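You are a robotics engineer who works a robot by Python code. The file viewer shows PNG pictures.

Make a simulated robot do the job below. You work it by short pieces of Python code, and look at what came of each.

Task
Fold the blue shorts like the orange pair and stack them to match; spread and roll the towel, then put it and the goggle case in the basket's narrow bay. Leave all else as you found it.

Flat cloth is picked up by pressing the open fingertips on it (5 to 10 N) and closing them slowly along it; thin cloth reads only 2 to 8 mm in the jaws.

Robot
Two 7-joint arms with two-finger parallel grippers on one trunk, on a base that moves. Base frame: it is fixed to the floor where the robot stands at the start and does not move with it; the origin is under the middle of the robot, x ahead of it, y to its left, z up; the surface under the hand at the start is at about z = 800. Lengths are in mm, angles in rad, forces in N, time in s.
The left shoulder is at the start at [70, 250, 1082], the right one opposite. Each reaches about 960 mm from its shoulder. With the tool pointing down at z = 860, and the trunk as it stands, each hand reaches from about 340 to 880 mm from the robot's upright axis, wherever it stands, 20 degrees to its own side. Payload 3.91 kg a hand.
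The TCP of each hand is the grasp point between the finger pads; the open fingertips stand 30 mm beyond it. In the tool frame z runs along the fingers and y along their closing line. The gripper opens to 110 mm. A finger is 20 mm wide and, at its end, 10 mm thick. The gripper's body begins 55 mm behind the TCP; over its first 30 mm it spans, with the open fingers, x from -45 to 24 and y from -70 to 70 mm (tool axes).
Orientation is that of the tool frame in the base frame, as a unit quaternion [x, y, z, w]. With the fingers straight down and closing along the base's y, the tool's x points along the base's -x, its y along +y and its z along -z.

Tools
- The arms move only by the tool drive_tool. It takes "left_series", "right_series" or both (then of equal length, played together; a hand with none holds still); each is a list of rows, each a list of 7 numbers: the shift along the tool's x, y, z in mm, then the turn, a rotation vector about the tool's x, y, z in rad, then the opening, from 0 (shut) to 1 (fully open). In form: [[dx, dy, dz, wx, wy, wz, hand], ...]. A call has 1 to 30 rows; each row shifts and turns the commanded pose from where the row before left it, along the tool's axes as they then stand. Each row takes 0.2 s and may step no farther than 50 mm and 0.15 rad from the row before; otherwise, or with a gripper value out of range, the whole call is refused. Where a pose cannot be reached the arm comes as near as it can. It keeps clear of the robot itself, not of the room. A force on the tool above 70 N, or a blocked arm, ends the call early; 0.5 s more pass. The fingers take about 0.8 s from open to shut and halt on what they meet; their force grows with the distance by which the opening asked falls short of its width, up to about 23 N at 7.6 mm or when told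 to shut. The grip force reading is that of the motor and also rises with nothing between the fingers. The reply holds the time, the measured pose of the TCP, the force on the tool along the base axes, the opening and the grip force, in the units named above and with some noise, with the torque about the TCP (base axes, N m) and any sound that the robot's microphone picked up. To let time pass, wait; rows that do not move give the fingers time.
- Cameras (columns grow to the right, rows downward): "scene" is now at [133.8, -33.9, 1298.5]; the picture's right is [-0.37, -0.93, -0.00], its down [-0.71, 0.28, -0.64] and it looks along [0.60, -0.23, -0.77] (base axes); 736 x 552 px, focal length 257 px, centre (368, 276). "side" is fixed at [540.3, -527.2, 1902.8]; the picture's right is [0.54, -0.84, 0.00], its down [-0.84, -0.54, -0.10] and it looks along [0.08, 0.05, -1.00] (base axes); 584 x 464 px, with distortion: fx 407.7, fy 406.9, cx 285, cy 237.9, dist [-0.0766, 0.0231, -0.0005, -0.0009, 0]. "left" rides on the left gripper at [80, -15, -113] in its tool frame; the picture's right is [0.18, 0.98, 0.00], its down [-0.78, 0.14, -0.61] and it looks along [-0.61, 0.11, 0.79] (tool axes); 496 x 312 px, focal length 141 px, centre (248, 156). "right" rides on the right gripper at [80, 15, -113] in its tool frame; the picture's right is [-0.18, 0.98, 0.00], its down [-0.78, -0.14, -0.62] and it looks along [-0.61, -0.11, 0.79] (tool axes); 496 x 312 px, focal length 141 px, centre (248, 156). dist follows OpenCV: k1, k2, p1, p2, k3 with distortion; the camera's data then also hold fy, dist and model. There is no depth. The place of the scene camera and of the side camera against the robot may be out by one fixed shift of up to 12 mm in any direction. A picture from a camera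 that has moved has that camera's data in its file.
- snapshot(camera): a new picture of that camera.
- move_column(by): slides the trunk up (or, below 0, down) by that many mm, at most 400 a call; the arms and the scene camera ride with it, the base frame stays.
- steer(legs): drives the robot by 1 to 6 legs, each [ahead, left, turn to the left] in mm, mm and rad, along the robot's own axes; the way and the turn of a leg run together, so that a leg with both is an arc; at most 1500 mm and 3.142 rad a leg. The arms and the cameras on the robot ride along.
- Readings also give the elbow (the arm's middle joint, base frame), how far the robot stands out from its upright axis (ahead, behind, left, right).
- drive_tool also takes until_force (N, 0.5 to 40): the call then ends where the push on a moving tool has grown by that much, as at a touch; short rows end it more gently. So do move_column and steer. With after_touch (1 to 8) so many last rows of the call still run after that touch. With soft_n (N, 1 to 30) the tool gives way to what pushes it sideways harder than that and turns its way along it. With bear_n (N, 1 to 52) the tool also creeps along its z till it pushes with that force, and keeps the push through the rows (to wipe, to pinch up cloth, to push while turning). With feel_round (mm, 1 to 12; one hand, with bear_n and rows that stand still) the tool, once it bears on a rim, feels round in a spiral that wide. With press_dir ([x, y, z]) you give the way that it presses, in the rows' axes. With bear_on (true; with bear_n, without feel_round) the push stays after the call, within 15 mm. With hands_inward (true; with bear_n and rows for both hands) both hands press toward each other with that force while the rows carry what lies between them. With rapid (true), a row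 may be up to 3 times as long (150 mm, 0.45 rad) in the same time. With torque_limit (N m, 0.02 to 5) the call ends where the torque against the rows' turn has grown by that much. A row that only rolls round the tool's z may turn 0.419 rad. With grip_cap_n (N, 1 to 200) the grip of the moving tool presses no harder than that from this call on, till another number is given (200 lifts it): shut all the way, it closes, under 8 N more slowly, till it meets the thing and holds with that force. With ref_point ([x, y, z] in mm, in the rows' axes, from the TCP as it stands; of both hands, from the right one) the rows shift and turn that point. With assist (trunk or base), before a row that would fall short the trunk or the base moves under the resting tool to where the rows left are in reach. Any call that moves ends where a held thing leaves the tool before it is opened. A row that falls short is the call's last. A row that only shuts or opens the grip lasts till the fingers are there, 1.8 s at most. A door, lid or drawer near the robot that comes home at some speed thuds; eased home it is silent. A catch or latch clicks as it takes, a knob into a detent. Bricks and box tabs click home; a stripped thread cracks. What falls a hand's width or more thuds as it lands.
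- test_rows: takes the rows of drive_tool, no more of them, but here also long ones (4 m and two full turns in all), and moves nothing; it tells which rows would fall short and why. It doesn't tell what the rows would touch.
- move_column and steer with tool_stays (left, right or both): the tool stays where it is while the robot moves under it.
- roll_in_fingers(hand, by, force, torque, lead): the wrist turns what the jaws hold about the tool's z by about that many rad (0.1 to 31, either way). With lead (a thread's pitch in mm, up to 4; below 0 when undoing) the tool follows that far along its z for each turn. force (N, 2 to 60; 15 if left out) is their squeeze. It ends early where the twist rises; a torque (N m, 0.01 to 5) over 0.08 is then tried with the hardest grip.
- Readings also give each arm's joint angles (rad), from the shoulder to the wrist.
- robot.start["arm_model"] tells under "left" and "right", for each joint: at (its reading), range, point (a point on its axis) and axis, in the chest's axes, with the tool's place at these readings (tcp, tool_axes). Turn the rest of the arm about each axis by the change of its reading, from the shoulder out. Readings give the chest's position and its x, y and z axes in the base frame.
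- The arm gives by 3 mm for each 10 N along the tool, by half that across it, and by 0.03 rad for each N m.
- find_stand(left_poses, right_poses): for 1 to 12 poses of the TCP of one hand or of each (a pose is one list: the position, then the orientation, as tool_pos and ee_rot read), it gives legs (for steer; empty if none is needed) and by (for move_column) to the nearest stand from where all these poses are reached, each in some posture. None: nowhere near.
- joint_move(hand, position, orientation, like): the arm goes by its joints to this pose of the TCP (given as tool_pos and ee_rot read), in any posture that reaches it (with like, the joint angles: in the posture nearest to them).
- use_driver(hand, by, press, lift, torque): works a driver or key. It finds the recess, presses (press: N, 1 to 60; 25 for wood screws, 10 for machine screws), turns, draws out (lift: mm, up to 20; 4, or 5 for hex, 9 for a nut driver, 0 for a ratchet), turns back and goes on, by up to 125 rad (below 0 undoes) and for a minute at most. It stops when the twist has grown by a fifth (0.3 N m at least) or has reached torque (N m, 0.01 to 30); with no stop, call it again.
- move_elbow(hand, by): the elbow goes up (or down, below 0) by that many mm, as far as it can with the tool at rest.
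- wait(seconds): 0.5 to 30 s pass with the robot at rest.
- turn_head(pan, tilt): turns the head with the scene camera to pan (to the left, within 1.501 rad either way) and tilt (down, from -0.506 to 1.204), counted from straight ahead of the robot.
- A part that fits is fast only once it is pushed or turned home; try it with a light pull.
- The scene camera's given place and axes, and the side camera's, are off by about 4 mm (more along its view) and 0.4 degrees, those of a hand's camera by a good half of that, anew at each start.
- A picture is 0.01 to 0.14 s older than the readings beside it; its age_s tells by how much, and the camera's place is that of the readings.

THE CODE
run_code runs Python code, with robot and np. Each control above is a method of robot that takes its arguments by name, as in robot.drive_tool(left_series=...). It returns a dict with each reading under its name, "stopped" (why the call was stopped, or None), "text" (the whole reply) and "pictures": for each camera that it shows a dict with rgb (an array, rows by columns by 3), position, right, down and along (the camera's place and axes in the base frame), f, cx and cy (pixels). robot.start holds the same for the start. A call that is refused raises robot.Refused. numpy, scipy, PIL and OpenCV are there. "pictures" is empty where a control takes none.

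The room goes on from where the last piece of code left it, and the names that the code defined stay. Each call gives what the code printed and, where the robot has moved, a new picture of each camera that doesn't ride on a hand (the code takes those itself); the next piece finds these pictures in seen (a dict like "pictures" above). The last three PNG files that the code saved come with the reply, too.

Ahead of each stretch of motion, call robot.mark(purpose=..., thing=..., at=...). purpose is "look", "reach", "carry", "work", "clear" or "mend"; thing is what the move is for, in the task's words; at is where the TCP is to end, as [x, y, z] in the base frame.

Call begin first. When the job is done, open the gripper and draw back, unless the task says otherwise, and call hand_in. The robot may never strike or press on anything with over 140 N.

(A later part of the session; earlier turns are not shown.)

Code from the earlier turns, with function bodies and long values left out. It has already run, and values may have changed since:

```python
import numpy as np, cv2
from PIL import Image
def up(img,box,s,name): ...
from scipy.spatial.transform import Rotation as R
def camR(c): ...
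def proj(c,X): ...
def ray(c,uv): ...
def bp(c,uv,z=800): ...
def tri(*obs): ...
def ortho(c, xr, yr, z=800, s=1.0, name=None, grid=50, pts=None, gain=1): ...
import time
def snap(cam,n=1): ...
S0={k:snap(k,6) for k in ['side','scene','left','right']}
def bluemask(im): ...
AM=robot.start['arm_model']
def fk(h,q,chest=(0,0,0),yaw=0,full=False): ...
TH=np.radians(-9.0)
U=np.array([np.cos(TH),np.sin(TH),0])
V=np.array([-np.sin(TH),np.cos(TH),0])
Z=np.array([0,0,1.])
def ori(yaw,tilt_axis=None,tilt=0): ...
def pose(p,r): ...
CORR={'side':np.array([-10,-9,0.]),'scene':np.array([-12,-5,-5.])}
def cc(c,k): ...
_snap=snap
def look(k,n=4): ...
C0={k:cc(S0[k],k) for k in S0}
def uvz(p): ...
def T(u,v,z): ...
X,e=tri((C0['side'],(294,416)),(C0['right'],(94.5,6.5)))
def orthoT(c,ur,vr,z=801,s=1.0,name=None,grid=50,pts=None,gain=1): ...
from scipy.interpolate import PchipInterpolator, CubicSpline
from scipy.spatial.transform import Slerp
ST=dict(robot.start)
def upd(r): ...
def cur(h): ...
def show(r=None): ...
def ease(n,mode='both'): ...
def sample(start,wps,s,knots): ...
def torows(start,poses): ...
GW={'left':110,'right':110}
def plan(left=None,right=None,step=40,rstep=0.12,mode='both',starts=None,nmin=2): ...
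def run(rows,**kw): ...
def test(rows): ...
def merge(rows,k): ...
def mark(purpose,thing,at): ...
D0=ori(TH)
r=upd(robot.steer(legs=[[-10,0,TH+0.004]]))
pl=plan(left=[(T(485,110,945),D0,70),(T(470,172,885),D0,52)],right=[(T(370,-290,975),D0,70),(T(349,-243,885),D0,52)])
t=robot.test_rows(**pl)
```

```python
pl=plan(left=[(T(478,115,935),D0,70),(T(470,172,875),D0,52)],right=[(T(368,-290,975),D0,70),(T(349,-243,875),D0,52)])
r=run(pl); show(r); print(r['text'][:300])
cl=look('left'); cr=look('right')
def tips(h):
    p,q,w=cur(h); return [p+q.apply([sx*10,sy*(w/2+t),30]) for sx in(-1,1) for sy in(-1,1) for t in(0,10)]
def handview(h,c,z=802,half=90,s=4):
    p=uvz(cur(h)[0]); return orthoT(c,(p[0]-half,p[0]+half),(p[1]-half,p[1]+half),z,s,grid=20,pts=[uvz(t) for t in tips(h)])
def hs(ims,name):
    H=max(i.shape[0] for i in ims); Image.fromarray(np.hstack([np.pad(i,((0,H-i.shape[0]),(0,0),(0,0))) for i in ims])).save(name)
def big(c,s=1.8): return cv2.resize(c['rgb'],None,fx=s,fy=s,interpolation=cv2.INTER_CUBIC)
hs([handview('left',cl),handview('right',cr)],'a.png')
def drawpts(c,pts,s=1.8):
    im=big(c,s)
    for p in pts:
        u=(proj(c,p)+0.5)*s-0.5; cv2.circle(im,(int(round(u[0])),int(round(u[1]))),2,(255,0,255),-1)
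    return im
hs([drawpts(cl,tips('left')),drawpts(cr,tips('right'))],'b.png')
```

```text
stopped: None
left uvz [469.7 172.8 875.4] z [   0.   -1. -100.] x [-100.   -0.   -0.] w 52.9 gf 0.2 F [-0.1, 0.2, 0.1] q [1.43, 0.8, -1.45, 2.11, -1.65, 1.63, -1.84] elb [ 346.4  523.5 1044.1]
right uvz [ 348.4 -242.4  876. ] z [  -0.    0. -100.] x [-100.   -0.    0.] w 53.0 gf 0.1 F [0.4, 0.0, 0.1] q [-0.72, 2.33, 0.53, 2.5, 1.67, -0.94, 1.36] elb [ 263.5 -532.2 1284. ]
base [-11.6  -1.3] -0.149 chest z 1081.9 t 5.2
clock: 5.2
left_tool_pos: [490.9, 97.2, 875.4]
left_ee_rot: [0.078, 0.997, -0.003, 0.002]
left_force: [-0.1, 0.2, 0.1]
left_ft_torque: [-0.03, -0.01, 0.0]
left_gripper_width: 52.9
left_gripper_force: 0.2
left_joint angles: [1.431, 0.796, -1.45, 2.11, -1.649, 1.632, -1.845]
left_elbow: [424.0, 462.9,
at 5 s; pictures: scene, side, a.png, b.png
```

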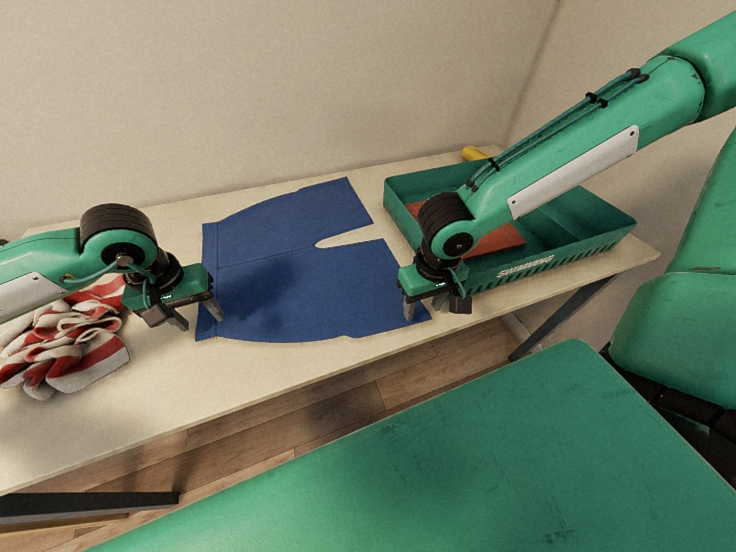

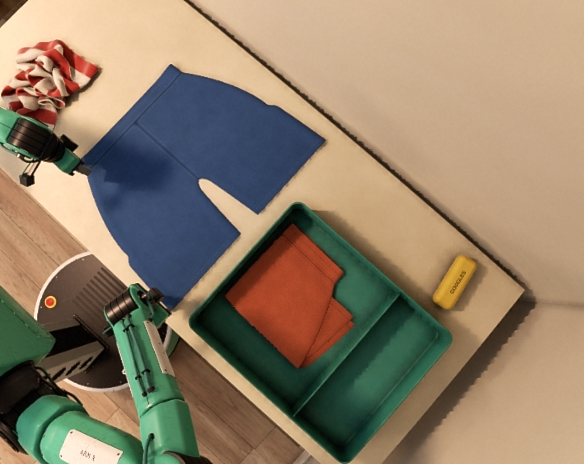

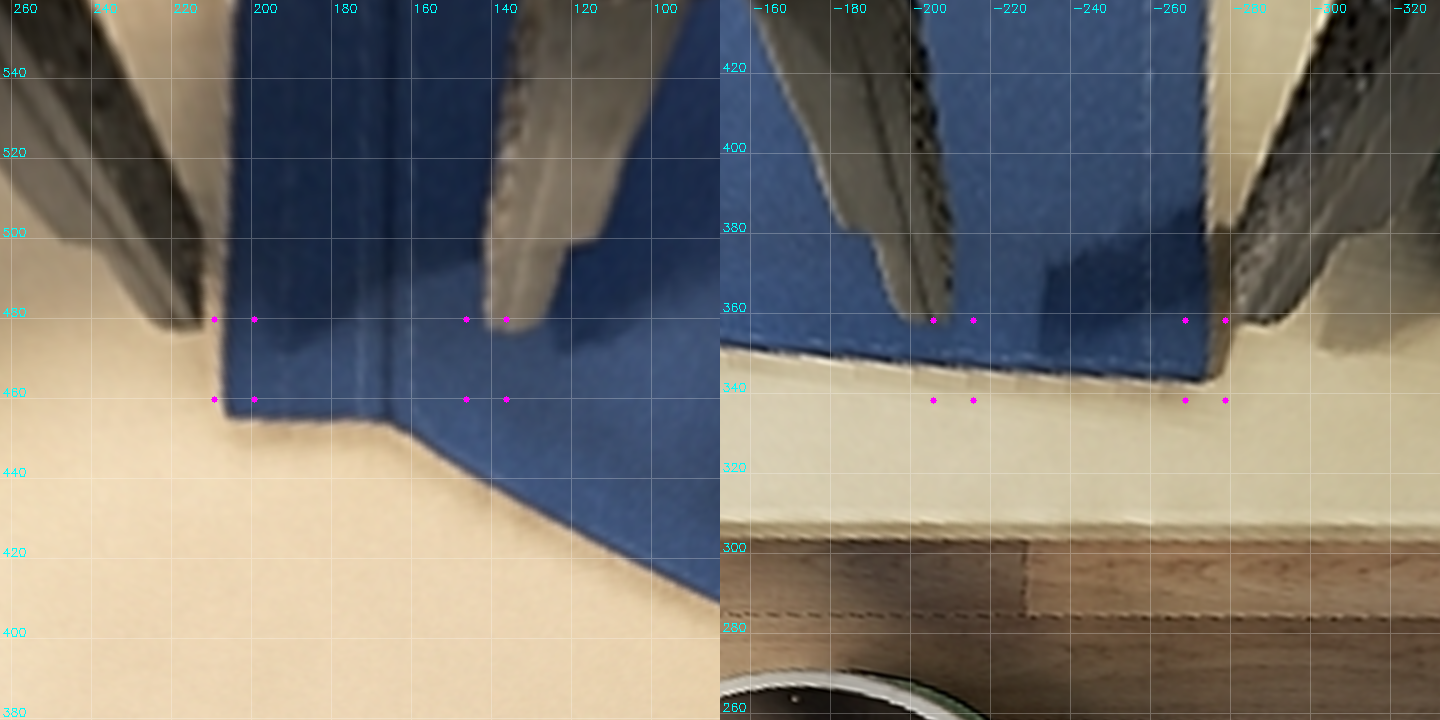

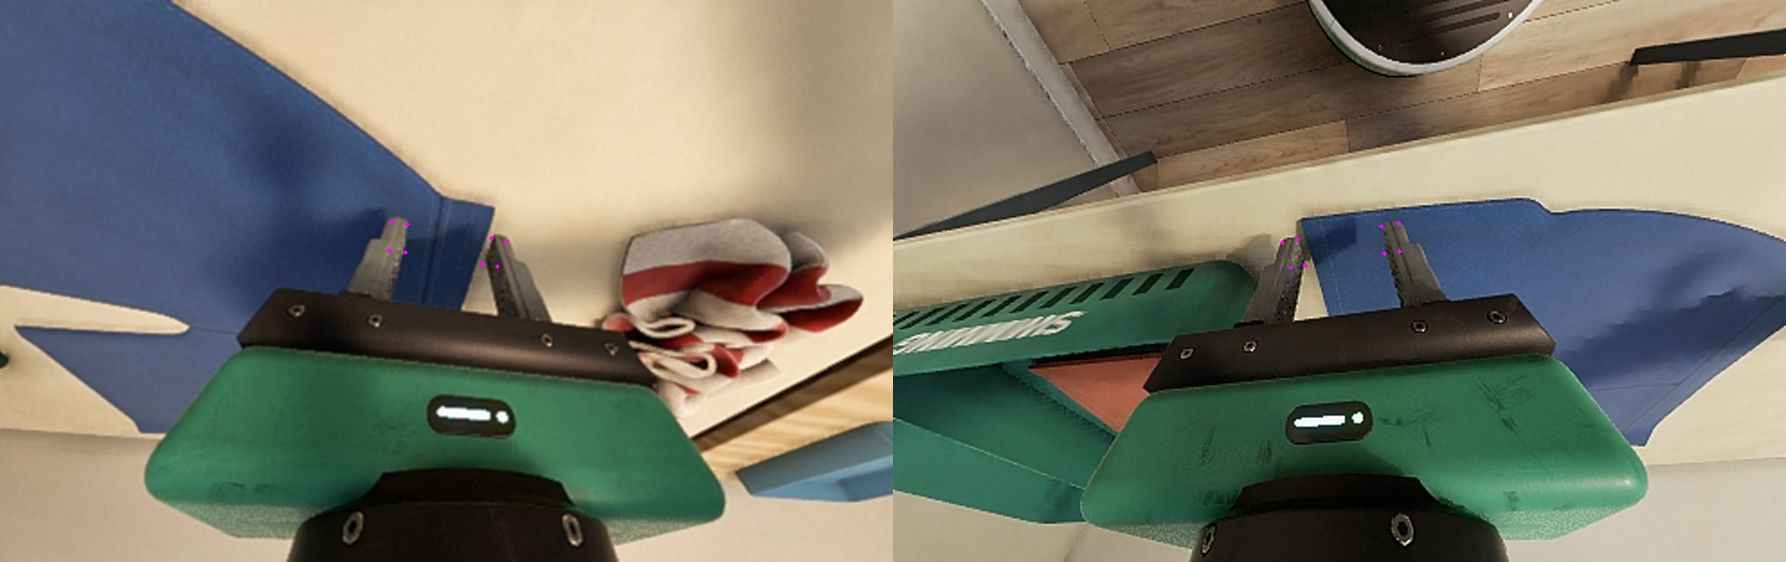

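```python
pl=plan(left=[(T(468,168,837),D0,52)],right=[(T(354,-239,837),D0,52)],step=25)
r=run(pl)
still=lambda w,n:[[0,0,0,0,0,0,w/110]]*n
r=run({'left_series':still(52,4),'right_series':still(52,4)},bear_n=7); show(r); print(r['text'])
cl=look('left'); cr=look('right')
def crop(c,box=(150,70,350,200),s=4.5):
    x0,y0,x1,y1=box; return cv2.resize(c['rgb'][y0:y1,x0:x1],None,fx=s,fy=s,interpolation=cv2.INTER_CUBIC)
hs([crop(cl),crop(cr)],'a.png')
```

```text
stopped: None
left uvz [467.7 168.4 830.8] z [  -0.    0. -100.] x [-100.    0.    0.] w 51.8 gf 0.1 F [0.2, 0.2, 8.8] q [1.36, 0.78, -1.5, 2.09, -1.74, 1.58, -1.84] elb [ 347.3  518.6 1022. ]
right uvz [ 353.7 -238.8  833.6] z [   0.   -1. -100.] x [-100.   -0.   -0.] w 51.8 gf 0.1 F [0.8, -0.8, 7.0] q [-0.85, 2.4, 0.51, 2.46, 1.51, -0.87, 1.47] elb [ 301.8 -512.2 1267.9]
base [-11.6  -1.3] -0.149 chest z 1082.2 t 7.4
clock: 7.4
left_tool_pos: [488.3, 93.2, 830.8]
left_ee_rot: [0.079, 0.997, 0.002, -0.001]
left_force: [0.2, 0.2, 8.8]
left_mean force: [0.19, -0.18, 1.43]
left_ft_torque: [0.03, -0.05, 0.02]
left_gripper_width: 51.8
left_gripper_force: 0.1
left_joint angles: [1.361, 0.78, -1.497, 2.094, -1.738, 1.585, -1.841]
left_elbow: [424.2, 457.9, 1022.0]
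right_tool_pos: [312.0, -291.2, 833.6]
right_ee_rot: [0.078, 0.997, -0.005, 0.001]
right_force: [0.8, -0.8, 7.0]
right_mean force: [0.42, -0.45, 3.64]
right_ft_torque: [-0.08, -0.02, 0.0]
right_gripper_width: 51.8
right_gripper_force: 0.1
right_joint angles: [-0.852, 2.398, 0.508, 2.464, 1.508, -0.869, 1.471]
right_elbow: [218.0, -553.1, 1267.9]
left joints allow a turn about the tool's z of: [1.047, -4.887]
right joints allow a turn about the tool's z of: [1.571, -4.363]
trunk travel left (down, up): [-517.0, 423.0]
robot x, y, heading: [-11.7, 0.5, -0.149]
stands out: [530.0, 290.0, 590.0, 600.0]
chest position: [-7.6, -0.2, 1082.2]
chest axes: [[0.989, -0.148, -0.0026], [0.148, 0.989, 0.0002], [0.0025, -0.0006, 1.0]]
head pan, tilt: [-0.375, 0.869]
at 7 s; pictures: scene, side, a.png
```

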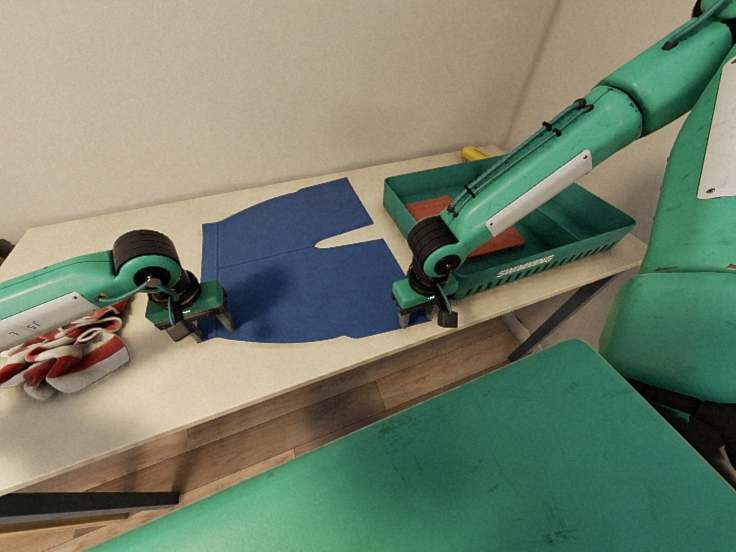

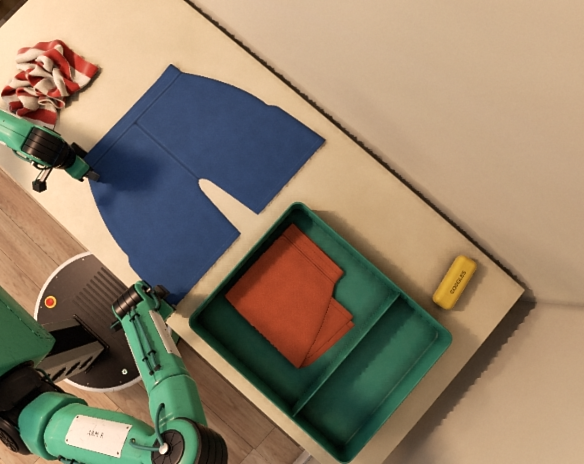

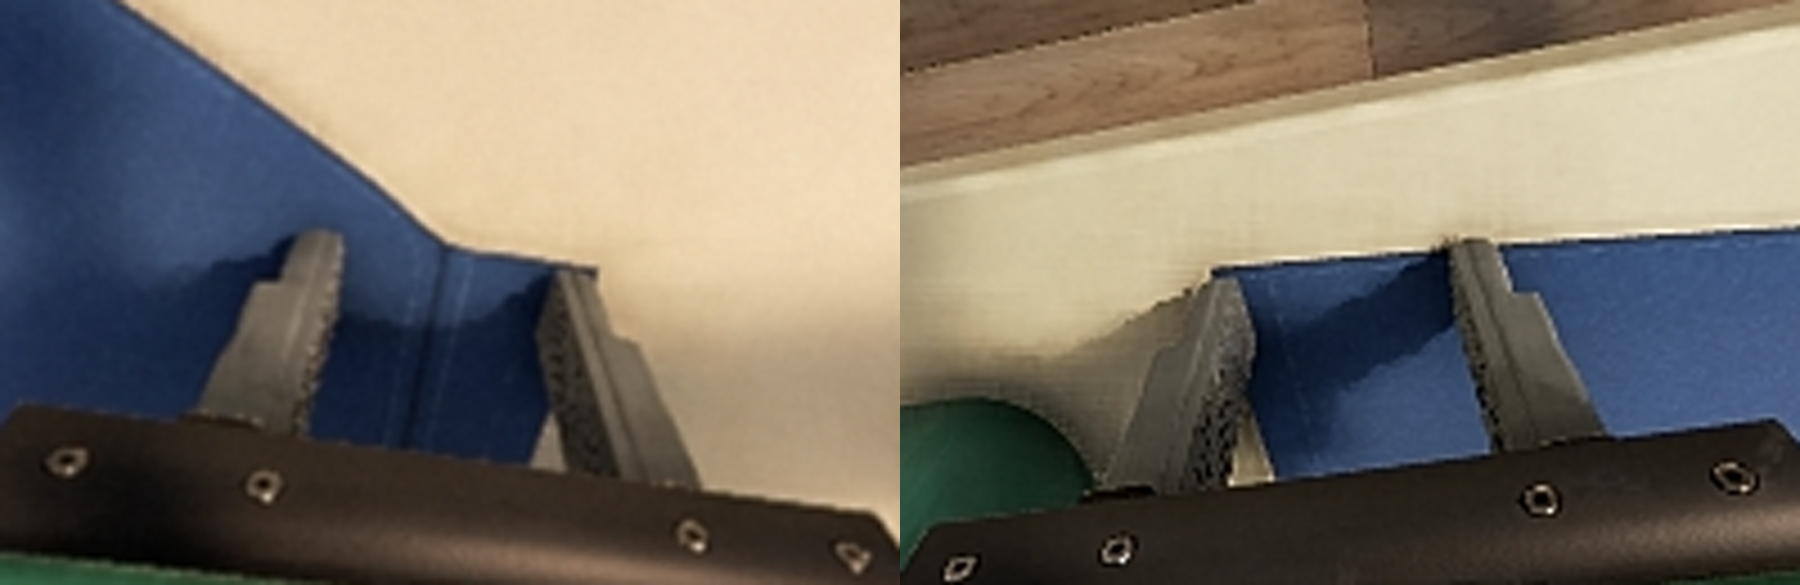

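```python
def closing(w0,shift,n=8,extra=3):
    rows=[[shift[0]/n,shift[1]/n,0,0,0,0,max(0,w0*(1-(i+1)/n))/110] for i in range(n)]
    return rows+still(0,extra)
r=run({'left_series':closing(52,(0,-22)),'right_series':closing(52,(0,22))},bear_n=7); show(r)
cl=look('left'); cr=look('right')
hs([crop(cl),crop(cr)],'a.png')
```

```text
stopped: None
left uvz [467.7 146.6 830.8] z [  -0.    1. -100.] x [-100.    0.    0.] w 10.2 gf 22.5 F [1.1, 1.9, 6.4] q [1.36, 0.72, -1.5, 2.08, -1.74, 1.6, -1.8] elb [ 362.   500.7 1019. ]
right uvz [ 353.8 -216.4  833.5] z [   1.   -1. -100.] x [-100.    0.   -1.] w 3.8 gf 8.8 F [0.0, -2.5, 9.1] q [-0.89, 2.46, 0.56, 2.46, 1.51, -0.86, 1.55] elb [ 321.7 -490.6 1271.1]
base [-11.6  -1.3] -0.149 chest z 1082.0 t 10.0
at 10 s; pictures: scene, side, a.png
```

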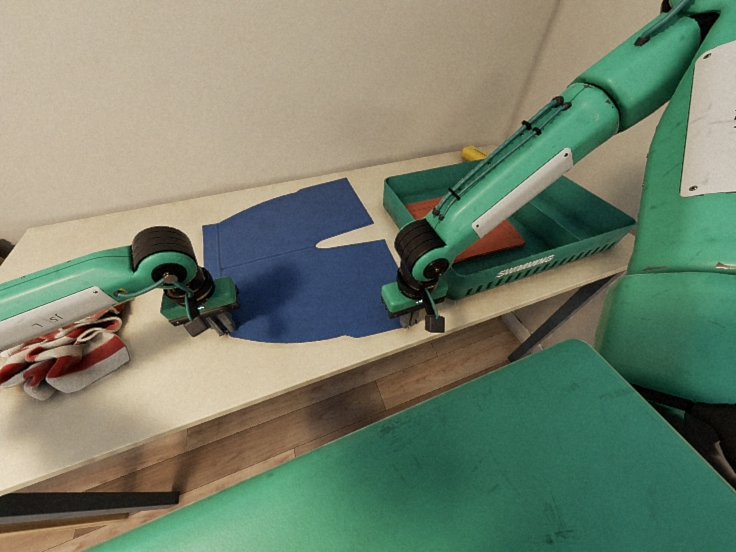

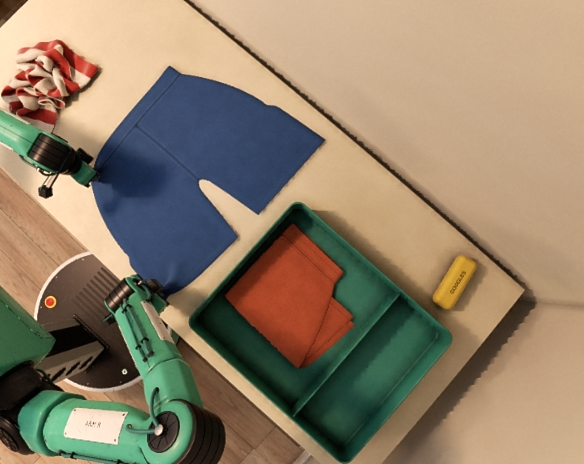

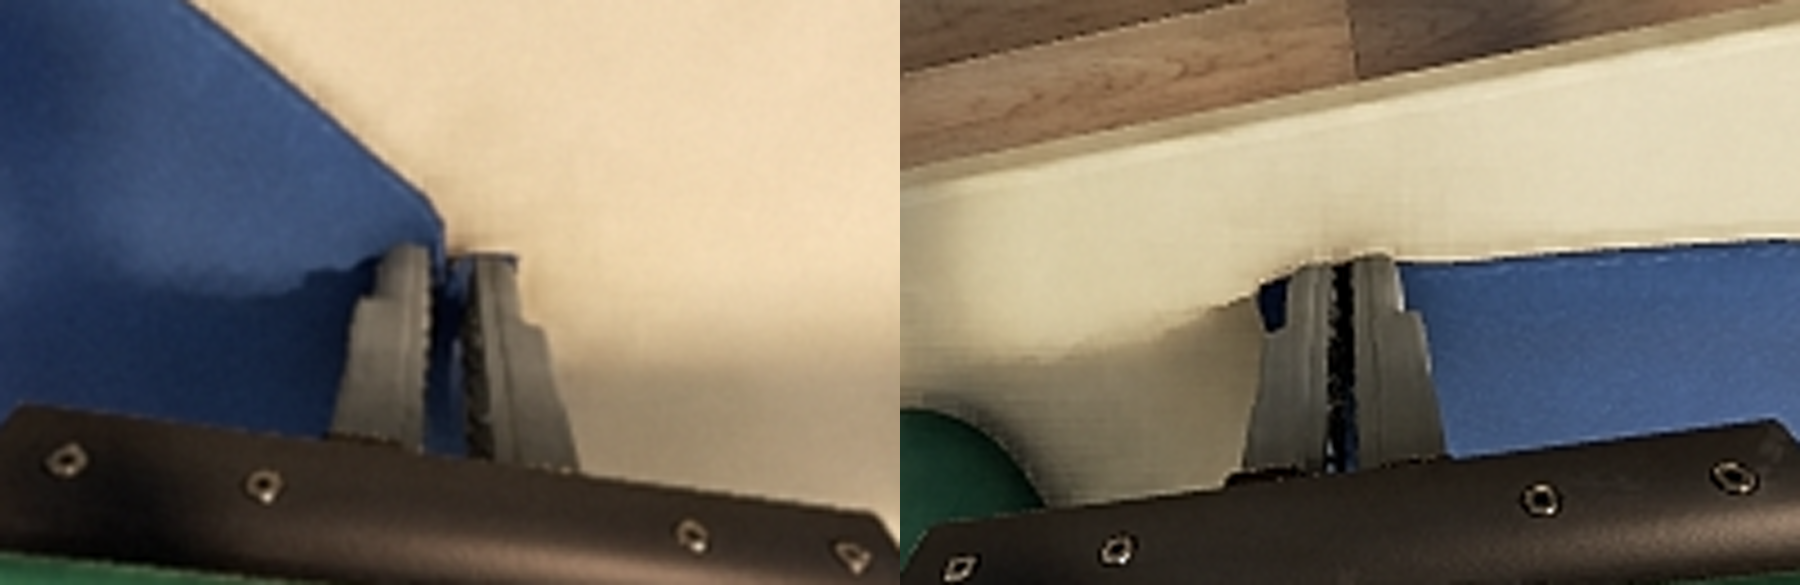

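```python
cs=look('side'); a=orthoT(cs,(280,1040),(-380,300),802,1.2,grid=50)
mark('work','blue shorts',T(560,150,960))
pl=plan(left=[(T(480,148,880),D0,0),(T(556,150,960),D0,0)],right=[(T(385,-218,905),D0,0),(T(555,-214,1060),D0,0)],step=30)
test(pl)
r=run(pl); show(r)
cs=look('side'); b=orthoT(cs,(280,1040),(-380,300),802,1.2,grid=50)
hs([a,b],'a.png')
cl=look('left'); cr=look('right')
hs([big(cl),big(cr)],'b.png')
Image.fromarray(crop(look('scene'),(120,120,480,380),4)).save('c.png')
```

```text
12 rows: every row is in reach
stopped: None
left uvz [556.7 149.7 957.3] z [  -1.   -0. -100.] x [-100.    0.    1.] w 10.1 gf 22.0 F [0.0, 0.0, -0.3] q [1.56, 0.64, -1.37, 1.8, -1.54, 1.76, -1.99] elb [ 388.3  474.6 1081.1]
right uvz [ 556.3 -215.1 1057.1] z [  -0.    0. -100.] x [-100.   -0.    0.] w 3.8 gf 9.5 F [0.1, 0.4, -0.5] q [-0.78, 2.48, 0.94, 1.77, 2.14, -1.4, 0.86] elb [ 301.5 -483.7 1303. ]
base [-11.6  -1.3] -0.149 chest z 1081.6 t 12.9
at 14 s; pictures: scene, side, a.png, b.png, c.png
```

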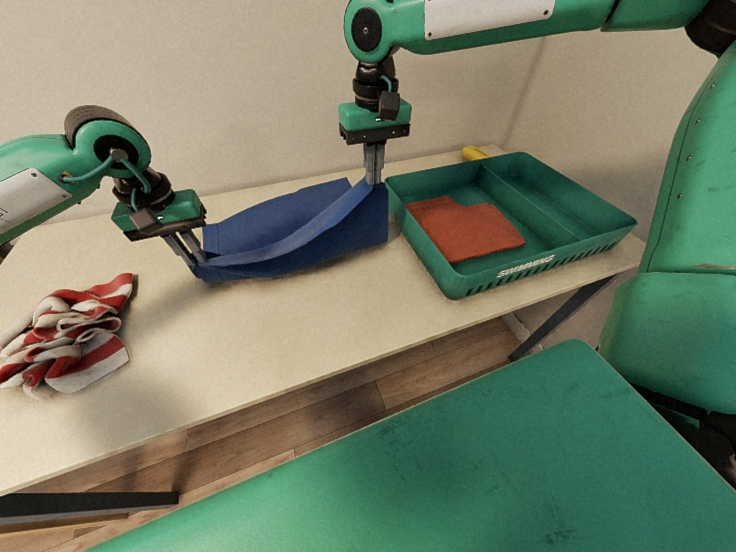

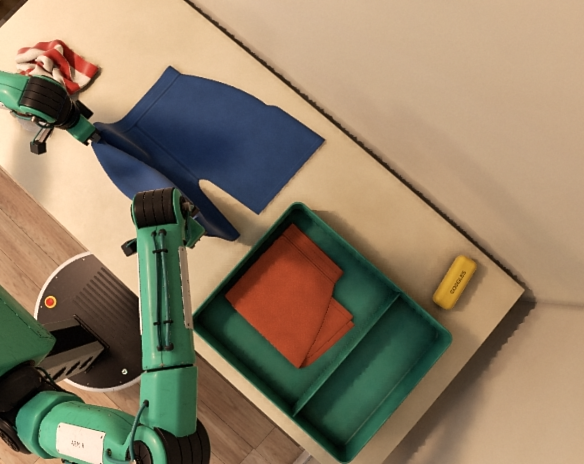

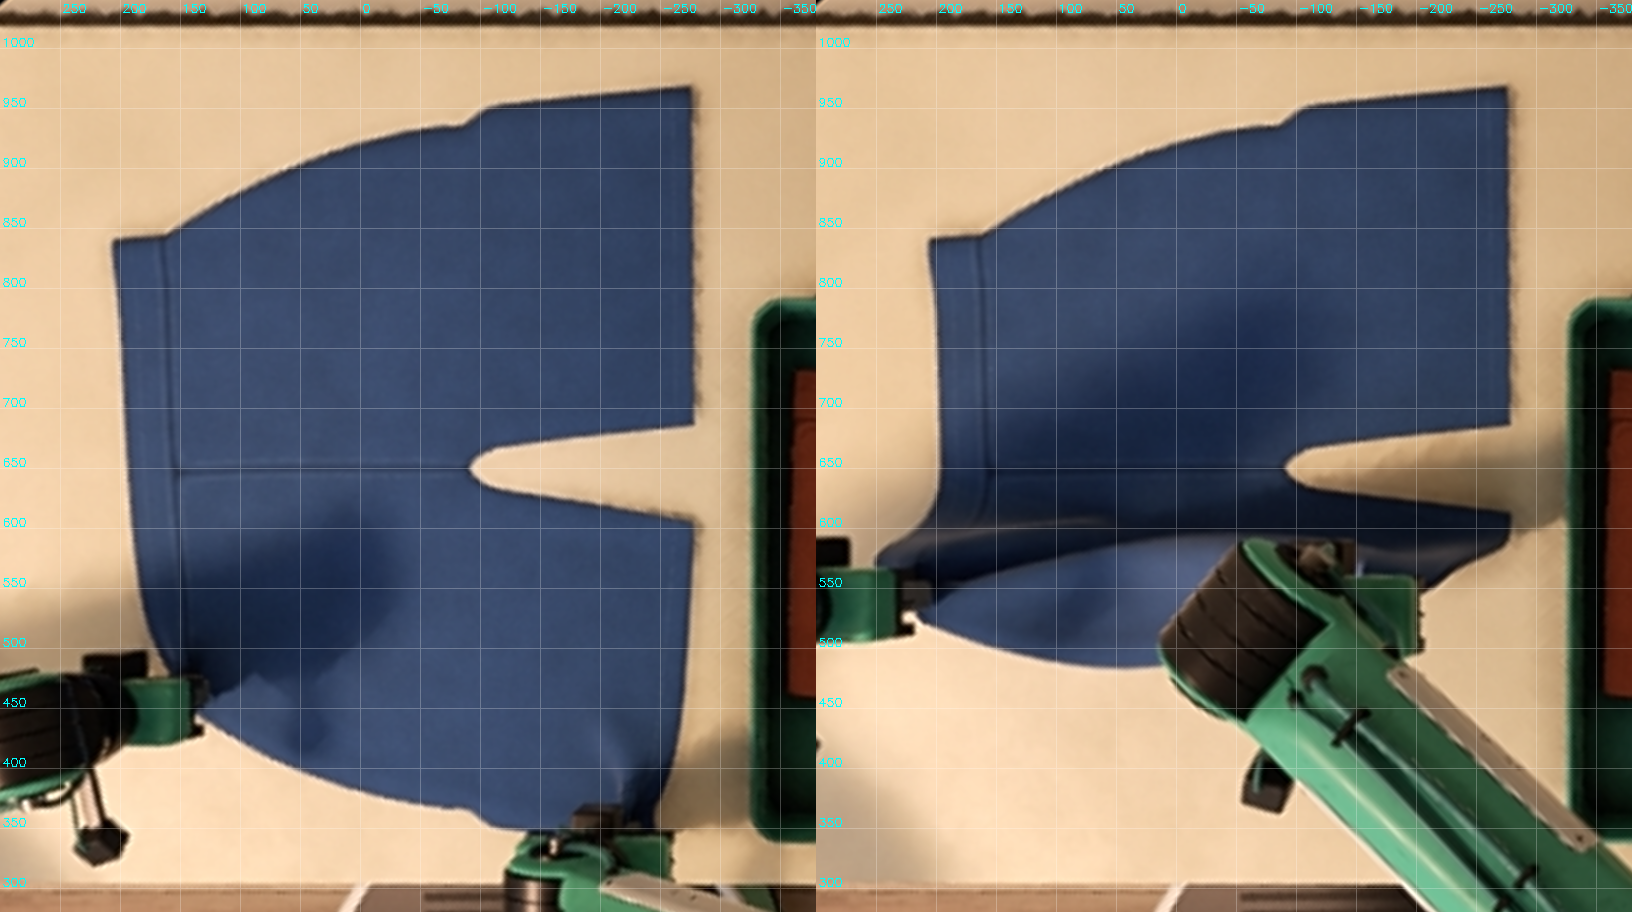

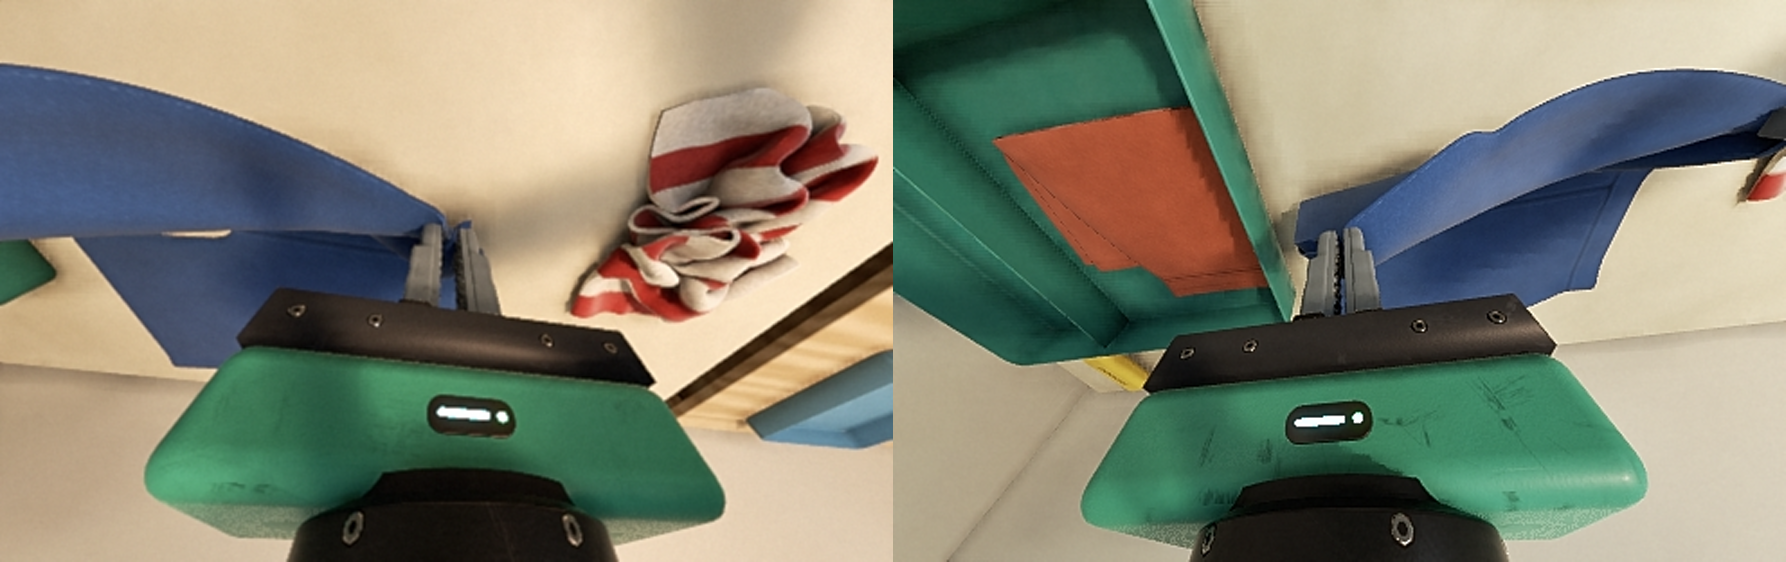

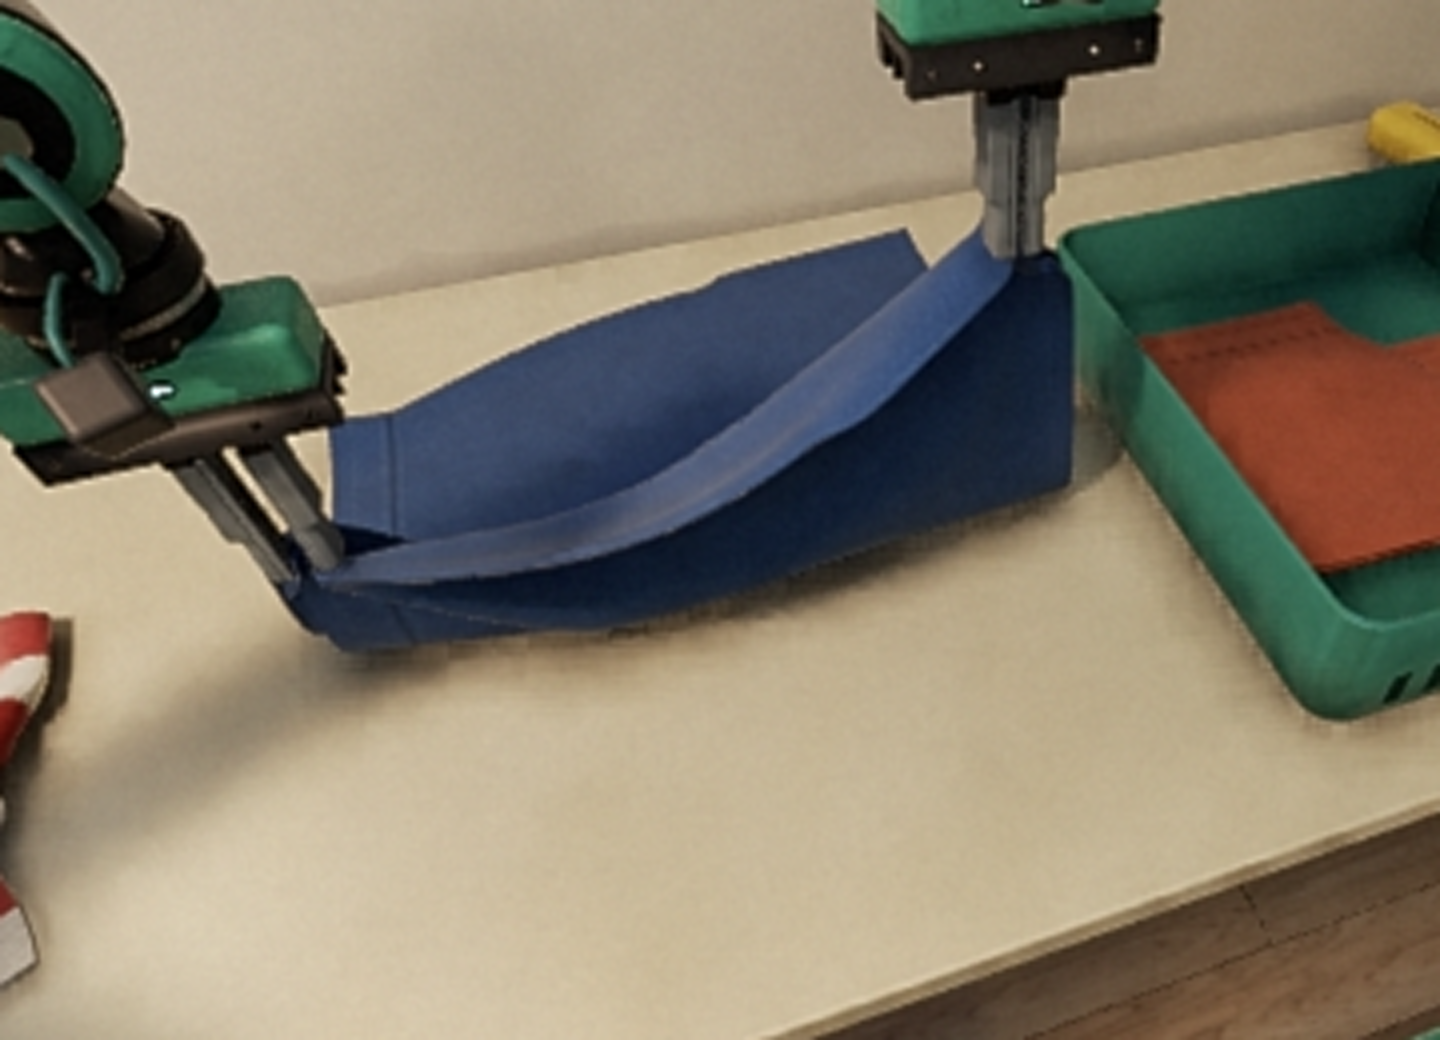

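```python
from scipy.optimize import least_squares
RNG={h:np.array(AM[h]['range']) for h in AM}
def ik(h,p,q,chest,yaw,q0,wlim=0.05):
    Rt=q.as_matrix(); lo,hi=RNG[h][:,0]+0.03,RNG[h][:,1]-0.03; mid=(lo+hi)/2; half=(hi-lo)/2
    q0=np.clip(q0,lo+1e-3,hi-1e-3)
    def f(x):
        t,a=fk(h,x,chest,yaw)
        return np.r_[(t-p)/10,R.from_matrix(R.from_matrix(a).as_matrix().T@Rt).as_rotvec()*50,(x-q0)*0.15,wlim*((x-mid)/half)**5*5]
    s=least_squares(f,q0,bounds=(lo,hi),max_nfev=60); e=f(s.x)
    return s.x,np.linalg.norm(e[:3])*10,np.linalg.norm(e[3:6])/50
def simpath(h,poses,chest,yaw,q0,verbose=True):
    q=np.array(q0); worst=0
    for i,(p,r) in enumerate(poses):
        ch=chest[i] if np.ndim(chest)==2 else chest
        q,e,er=ik(h,p,r,ch,yaw,q); pts=fk(h,q,ch,yaw,True)[2]; worst=max(worst,e+er*100)
        if verbose: print(h[0],uvz(p),'err %.0f %.2f'%(e,er),np.round(q,2).tolist(),'elb',uvz(pts[3]))
    return q,worst
def tipP(u,v,hh,r,z0=802): return T(u,v,z0+hh)-r.apply([0,0,30])
def tl(d): return ori(TH,V,np.radians(d))
for bu,dz in [(220,0),(220,120)]:
    print('---',bu,dz)
    for h,wp in [('left',[(556,150,127,0),(600,150,140,35),(640,150,145,70),(720,148,105,70),(790,147,45,48),(825,146,10,35)]),('right',[(556,-215,227,0),(600,-215,245,35),(640,-215,255,70),(720,-215,215,70),(810,-215,140,42),(880,-215,70,20),(940,-215,10,3)])]:
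        ps=[(tipP(u,v,hh,tl(d)),tl(d)) for u,v,hh,d in wp]
        q=np.array(ST[h+'_joint angles'])
        for f in np.linspace(0,1,6): q,_,_=ik(h,*ps[0],T(-8+f*(bu+8),-1,1082+f*dz),-0.149,q)
        simpath(h,ps,T(bu,-1,1082+dz),-0.149,q)
```

```text
--- 220 0
l [556. 150. 959.] err 0 0.00 [2.0, 0.76, -1.77, 2.46, -1.29, 1.41, -1.51] elb [ 559.2  516.4 1204.1]
l [617.2 150.  966.6] err 0 0.00 [1.88, 0.68, -1.84, 1.99, -0.8, 1.63, -1.92] elb [ 591.8  491.3 1174.6]
l [668.2 150.  957.3] err 0 0.00 [1.79, 0.49, -2.06, 1.57, -0.37, 1.94, -2.16] elb [ 637.8  427.2 1151.8]
l [748.2 148.  917.3] err 7 0.01 [1.89, 0.18, -2.54, 1.24, -0.18, 1.98, -2.61] elb [ 664.4  313.8 1192.8]
l [812.3 147.  867.1] err 0 0.00 [1.73, 0.26, -2.19, 1.07, -0.63, 1.85, -2.52] elb [ 671.3  342.3 1133.9]
l [842.2 146.  836.6] err 0 0.00 [1.67, 0.3, -2.05, 1.08, -0.88, 1.71, -2.48] elb [ 670.1  356.4 1110.6]
r [ 556. -215. 1059.] err 0 0.00 [-0.53, 2.21, 1.02, 2.4, 2.21, -1.41, 1.25] elb [ 425.8 -558.7 1295.8]
r [ 617.2 -215.  1071.6] err 0 0.00 [-0.8, 2.37, 0.99, 1.96, 2.58, -1.73, 0.99] elb [ 512.5 -512.1 1284.7]
r [ 668.2 -215.  1067.3] err 43 0.06 [-1.1, 2.49, 0.96, 1.72, 2.83, -1.98, 0.94] elb [ 587.5 -474.9 1223.5]
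r [ 748.2 -215.  1027.3] err 69 0.09 [-1.12, 2.54, 0.88, 1.59, 2.82, -1.98, 0.84] elb [ 599.6 -460.6 1219.4]
r [ 830.1 -215.   964.3] err 69 0.05 [-1.12, 2.54, 0.94, 1.42, 2.44, -1.84, 0.66] elb [ 599.6 -460.  1220.4]
r [ 890.3 -215.   900.2] err 74 0.06 [-1.12, 2.54, 0.89, 1.46, 2.22, -1.46, 0.61] elb [ 599.6 -460.6 1219.5]
r [ 941.6 -215.   842. ] err 87 0.06 [-1.12, 2.54, 0.8, 1.51, 2.05, -1.11, 0.65] elb [ 599.6 -461.6 1218. ]
--- 220 120
l [556. 150. 959.] err 0 0.00 [1.62, 0.75, -1.83, 2.47, -1.72, 1.4, -1.43] elb [ 587.4  513.6 1213. ]
l [617.2 150.  966.6] err 0 0.00 [1.57, 0.68, -1.79, 1.97, -1.07, 1.57, -1.92] elb [ 605.   491.9 1197.6]
l [668.2 150.  957.3] err 0 0.00 [1.55, 0.46, -2.03, 1.47, -0.56, 1.88, -2.24] elb [ 649.2  416.6 1187.1]
l [748.2 148.  917.3] err 0 0.00 [1.57, 0.22, -2.31, 1.05, -0.44, 1.98, -2.55] elb [ 677.7  327.5 1189.8]
l [812.3 147.  867.1] err 0 0.00 [1.49, 0.23, -2.1, 0.92, -0.81, 1.79, -2.57] elb [ 675.6  327.5 1160. ]
l [842.2 146.  836.6] err 0 0.00 [1.43, 0.25, -1.97, 0.93, -1.05, 1.65, -2.55] elb [ 671.2  337.2 1141.6]
r [ 556. -215. 1059.] err 13 0.01 [-0.73, 2.27, 0.83, 2.48, 1.88, -1.16, 1.36] elb [ 480.9 -542.8 1394.7]
r [ 617.2 -215.  1071.6] err 0 0.00 [-0.95, 2.4, 0.86, 2.03, 2.41, -1.49, 0.94] elb [ 546.1 -505.2 1370.7]
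r [ 668.2 -215.  1067.3] err 31 0.02 [-1.12, 2.54, 0.76, 1.69, 2.78, -1.91, 0.75] elb [ 599.6 -462.  1337.4]
r [ 748.2 -215.  1027.3] err 96 0.07 [-1.12, 2.54, 0.71, 1.58, 2.73, -1.95, 0.65] elb [ 599.5 -462.6 1336.6]
r [ 830.1 -215.   964.3] err 107 0.08 [-1.12, 2.54, 0.73, 1.53, 2.44, -1.59, 0.57] elb [ 599.5 -462.3 1337. ]
r [ 890.3 -215.   900.2] err 118 0.09 [-1.12, 2.54, 0.68, 1.57, 2.23, -1.2, 0.58] elb [ 599.4 -463.  1336.2]
r [ 941.6 -215.   842. ] err 144 0.09 [-1.12, 2.54, 0.61, 1.61, 2.04, -0.87, 0.66] elb [ 599.2 -463.9 1335.1]
at 14 s; pictures: none, as the robot has not moved
```

```python
WP={'left':[(556,150,127,0),(600,150,140,35),(640,150,145,62),(720,148,105,62),(790,147,45,48),(825,146,10,35)],'right':[(556,-215,227,0),(600,-215,245,35),(640,-215,255,62),(720,-215,215,60),(810,-215,140,40),(880,-215,70,18),(940,-215,10,2)]}
def evalstand(bu,bv,yaw,dz,WP,verbose=False):
    res=[]
    for h,wp in WP.items():
        ps=[(tipP(u,v,hh,tl(d)),tl(d)) for u,v,hh,d in wp]
        q=np.array(ST[h+'_joint angles'])
        for f in np.linspace(0.25,1,4): q,_,_=ik(h,*ps[0],T(-8+f*(bu+8),f*bv,1082+f*dz),-0.149+f*yaw,q)
        res.append(simpath(h,ps,T(bu,bv,1082+dz),-0.149+yaw,q,verbose)[1])
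    return np.round(res)
t0=time.time()
for bu in [220,260]:
  for bv in [0,100,170]:
    for yaw in [0,0.25]:
      for dz in [0,-60]:
        print(bu,bv,yaw,dz,evalstand(bu,bv,yaw,dz,WP))
print(time.time()-t0)
```

```text
220 0 0 0 [ 0. 90.]
220 0 0 -60 [ 0. 70.]
220 0 0.25 0 [19. 21.]
220 0 0.25 -60 [35. 46.]
220 100 0 0 [ 0. 48.]
220 100 0 -60 [ 0. 77.]
220 100 0.25 0 [23.  6.]
220 100 0.25 -60 [37. 34.]
220 170 0 0 [ 0. 52.]
220 170 0 -60 [ 0. 84.]
220 170 0.25 0 [40.  0.]
220 170 0.25 -60 [44. 45.]
260 0 0 0 [25. 62.]
260 0 0 -60 [ 5. 47.]
260 0 0.25 0 [ 0. 51.]
260 0 0.25 -60 [ 7. 44.]
260 100 0 0 [ 0. 23.]
260 100 0 -60 [ 0. 54.]
260 100 0.25 0 [ 0. 34.]
260 100 0.25 -60 [ 8. 22.]
260 170 0 0 [ 0. 28.]
260 170 0 -60 [ 0. 62.]
260 170 0.25 0 [8. 1.]
260 170 0.25 -60 [14. 35.]
37.94052004814148
at 14 s; pictures: none, as the robot has not moved
```

```python
def leg(bu,bv,yaw):
    b=ST['robot x, y, heading']; d=T(bu,bv,0)[:2]-np.array(b[:2]); th=TH+yaw-b[2]
    a=-(b[2]+th/2); k=1 if abs(th)<1e-6 else (th/2)/np.sin(th/2)
    return [float(k*(np.cos(a)*d[0]-np.sin(a)*d[1])),float(k*(np.sin(a)*d[0]+np.cos(a)*d[1])),float(th)]
print(leg(250,145,0.23))
r=upd(robot.steer(legs=[leg(250,145,0.23)],tool_stays='both')); show(r)
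def tw(wp): return [(tipP(u,v,hh,tl(d)),tl(d),0) for u,v,hh,d in wp]
pl=plan(left=tw(WP['left'][1:]),right=tw(WP['right'][1:]),step=35); test(pl)
```

```text
[277.73092951910934, 114.46419386180833, 0.22192036732051035]
stopped: None
left uvz [556.4 149.5 957.4] z [   0.   -0. -100.] x [-100.   -0.   -0.] w 10.1 gf 22.1 F [0.2, -0.3, 0.0] q [1.58, 0.29, -1.38, 2.13, -1.47, 1.73, -1.46] elb [ 574.3  516.  1088.9]
right uvz [ 556.7 -214.6 1056.8] z [  -1.   -0. -100.] x [-100.    0.    1.] w 3.8 gf 9.3 F [0.2, 0.4, -0.4] q [-0.24, 1.68, 0.8, 2.39, 2.07, -1.86, 1.12] elb [ 383.4 -522.5 1135.9]
base [179.1  97.1] 0.013 chest z 1082.2 t 19.4
Traceback (most recent call last):
  File "code15", line 9, in <module>
    pl=plan(left=tw(WP['left'][1:]),right=tw(WP['right'][1:]),step=35); test(pl)
  File "code7", line 43, in plan
    out={h+'_series':torows(st[h],sample(st[h],W[h],ease(n,mode),knots)) for h in W}
                                  ~~~~~~^^^^^^^^^^^^^^^^^^^^^^^^^^^^^^^
  File "code7", line 25, in sample
    return list(zip(PchipInterpolator(knots,Pp)(s),Slerp(knots,Q)(s),np.interp(s,knots,W)))
                    ~~~~~~~~~~~~~~~~~^^^^^^^^^^
ValueError: The length of `y` along `axis`=0 doesn't match the length of `x`
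at 20 s; pictures: scene, side
```

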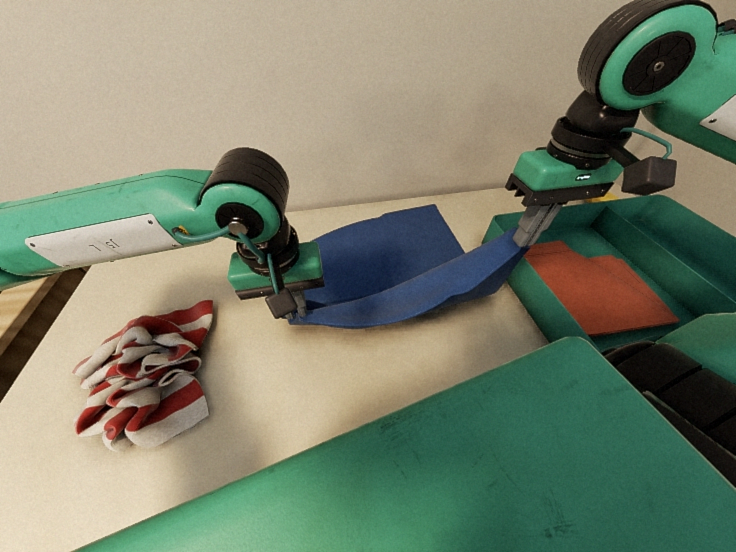

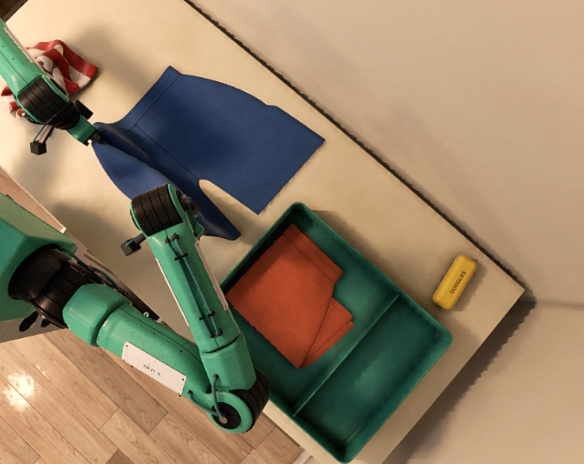

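```python
print(r['text'][:400]); print([l for l in r['text'].split('\n') if 'short' in l or 'stay' in l])
WP={'left':[(600,150,140,30),(640,150,145,55),(720,148,105,55),(775,147,58,48),(805,146,28,42),(825,146,10,35)],'right':[(600,-215,245,30),(640,-215,255,55),(720,-215,215,55),(810,-215,140,40),(880,-215,70,18),(940,-215,10,2)]}
pl=plan(left=tw(WP['left']),right=tw(WP['right']),step=35); test(pl)
for h in WP: 
    test(plan(**{h:tw(WP[h])},step=35))
WP0={h:[(a,b,c,0) for a,b,c,d in WP[h]] for h in WP}
test(plan(left=tw(WP0['left']),right=tw(WP0['right']),step=35))
```

```text
clock: 19.4
left_tool_pos: [572.9, 60.6, 957.4]
left_ee_rot: [0.078, 0.997, -0.001, 0.0]
left_force: [0.2, -0.3, 0.0]
left_ft_torque: [-0.01, 0.03, 0.02]
left_gripper_width: 10.1
left_gripper_force: 22.1
left_joint angles: [1.576, 0.291, -1.382, 2.135, -1.468, 1.726, -1.459]
left_elbow: [647.9, 419.8, 1088.9]
right_tool_pos: [516.3, -299.0, 1056.8]
right_ee_rot: [0.079, 0.997, 0.0, -0.003]
right_f
['cut short: leg 1']
22 rows: left hand would fall short: row 14 (row 14: joint 3, 6 at its end (1 is at the shoulder); short by 13.0 mm and 0.017 rad; no clear posture reaches the last pose from here; it does with the base 100.0 mm ahead and 0.0 to the left; it does with the tool turned by [-0.087, -0.524, 0.0] rad about the base axes; with assist the robot looks for a place from which the rows are in reach)
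17 rows: left hand would fall short: row 14 (row 14: joint 3, 6 at its end (1 is at the shoulder); short by 37.0 mm and 0.07 rad; no clear posture reaches the last pose from here; it does with the base 100.0 mm ahead and 0.0 to the left; it does with the tool turned by [-0.087, -0.524, 0.0] rad about the base axes; with assist the robot looks for a place from which the rows are in reach)
22 rows: every row is in reach
16 rows: every row is in reach
at 20 s; pictures: scene, side
```

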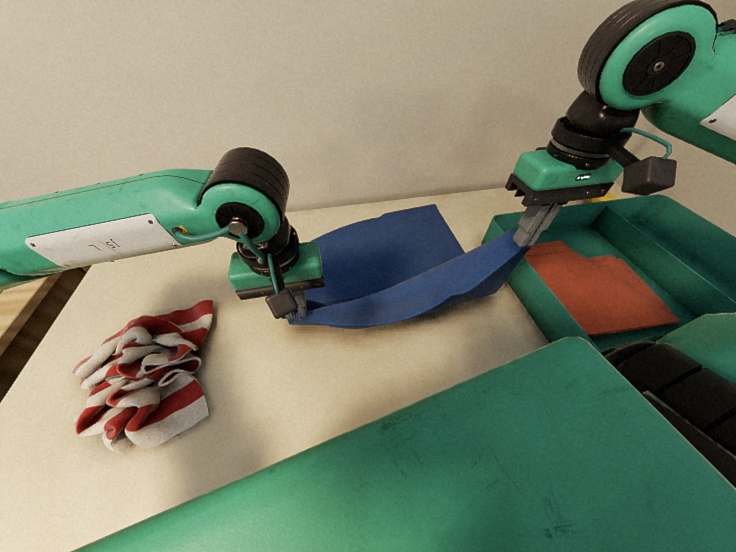

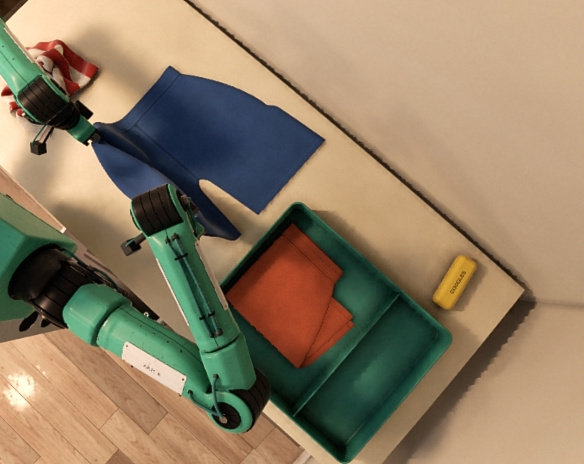

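```python
WP={'left':[(600,150,140,30),(645,150,145,58),(720,148,105,42),(775,147,58,30),(805,146,28,22),(825,146,10,16)],'right':[(600,-215,245,30),(650,-215,255,58),(730,-215,205,55),(810,-215,140,40),(880,-215,70,18),(940,-215,10,2)]}
pl=plan(left=tw(WP['left']),right=tw(WP['right']),step=35); test(pl)
pl=plan(left=tw(WP['left'][:2]),right=tw(WP['right'][:2]),step=35); t=robot.test_rows(**pl); print(t['text'])
if t['every row is in reach']:
    r=run(pl); show(r)
    cs=look('side'); orthoT(cs,(380,1040),(-380,300),802,1.5,'a.png',grid=50)
    cl=look('left'); cr=look('right')
    hs([big(cl),big(cr)],'b.png')
    Image.fromarray(crop(look('scene'),(200,120,560,380),4)).save('c.png')
```

```text
21 rows: every row is in reach
every row is in reach
at 20 s; pictures: scene, side
```

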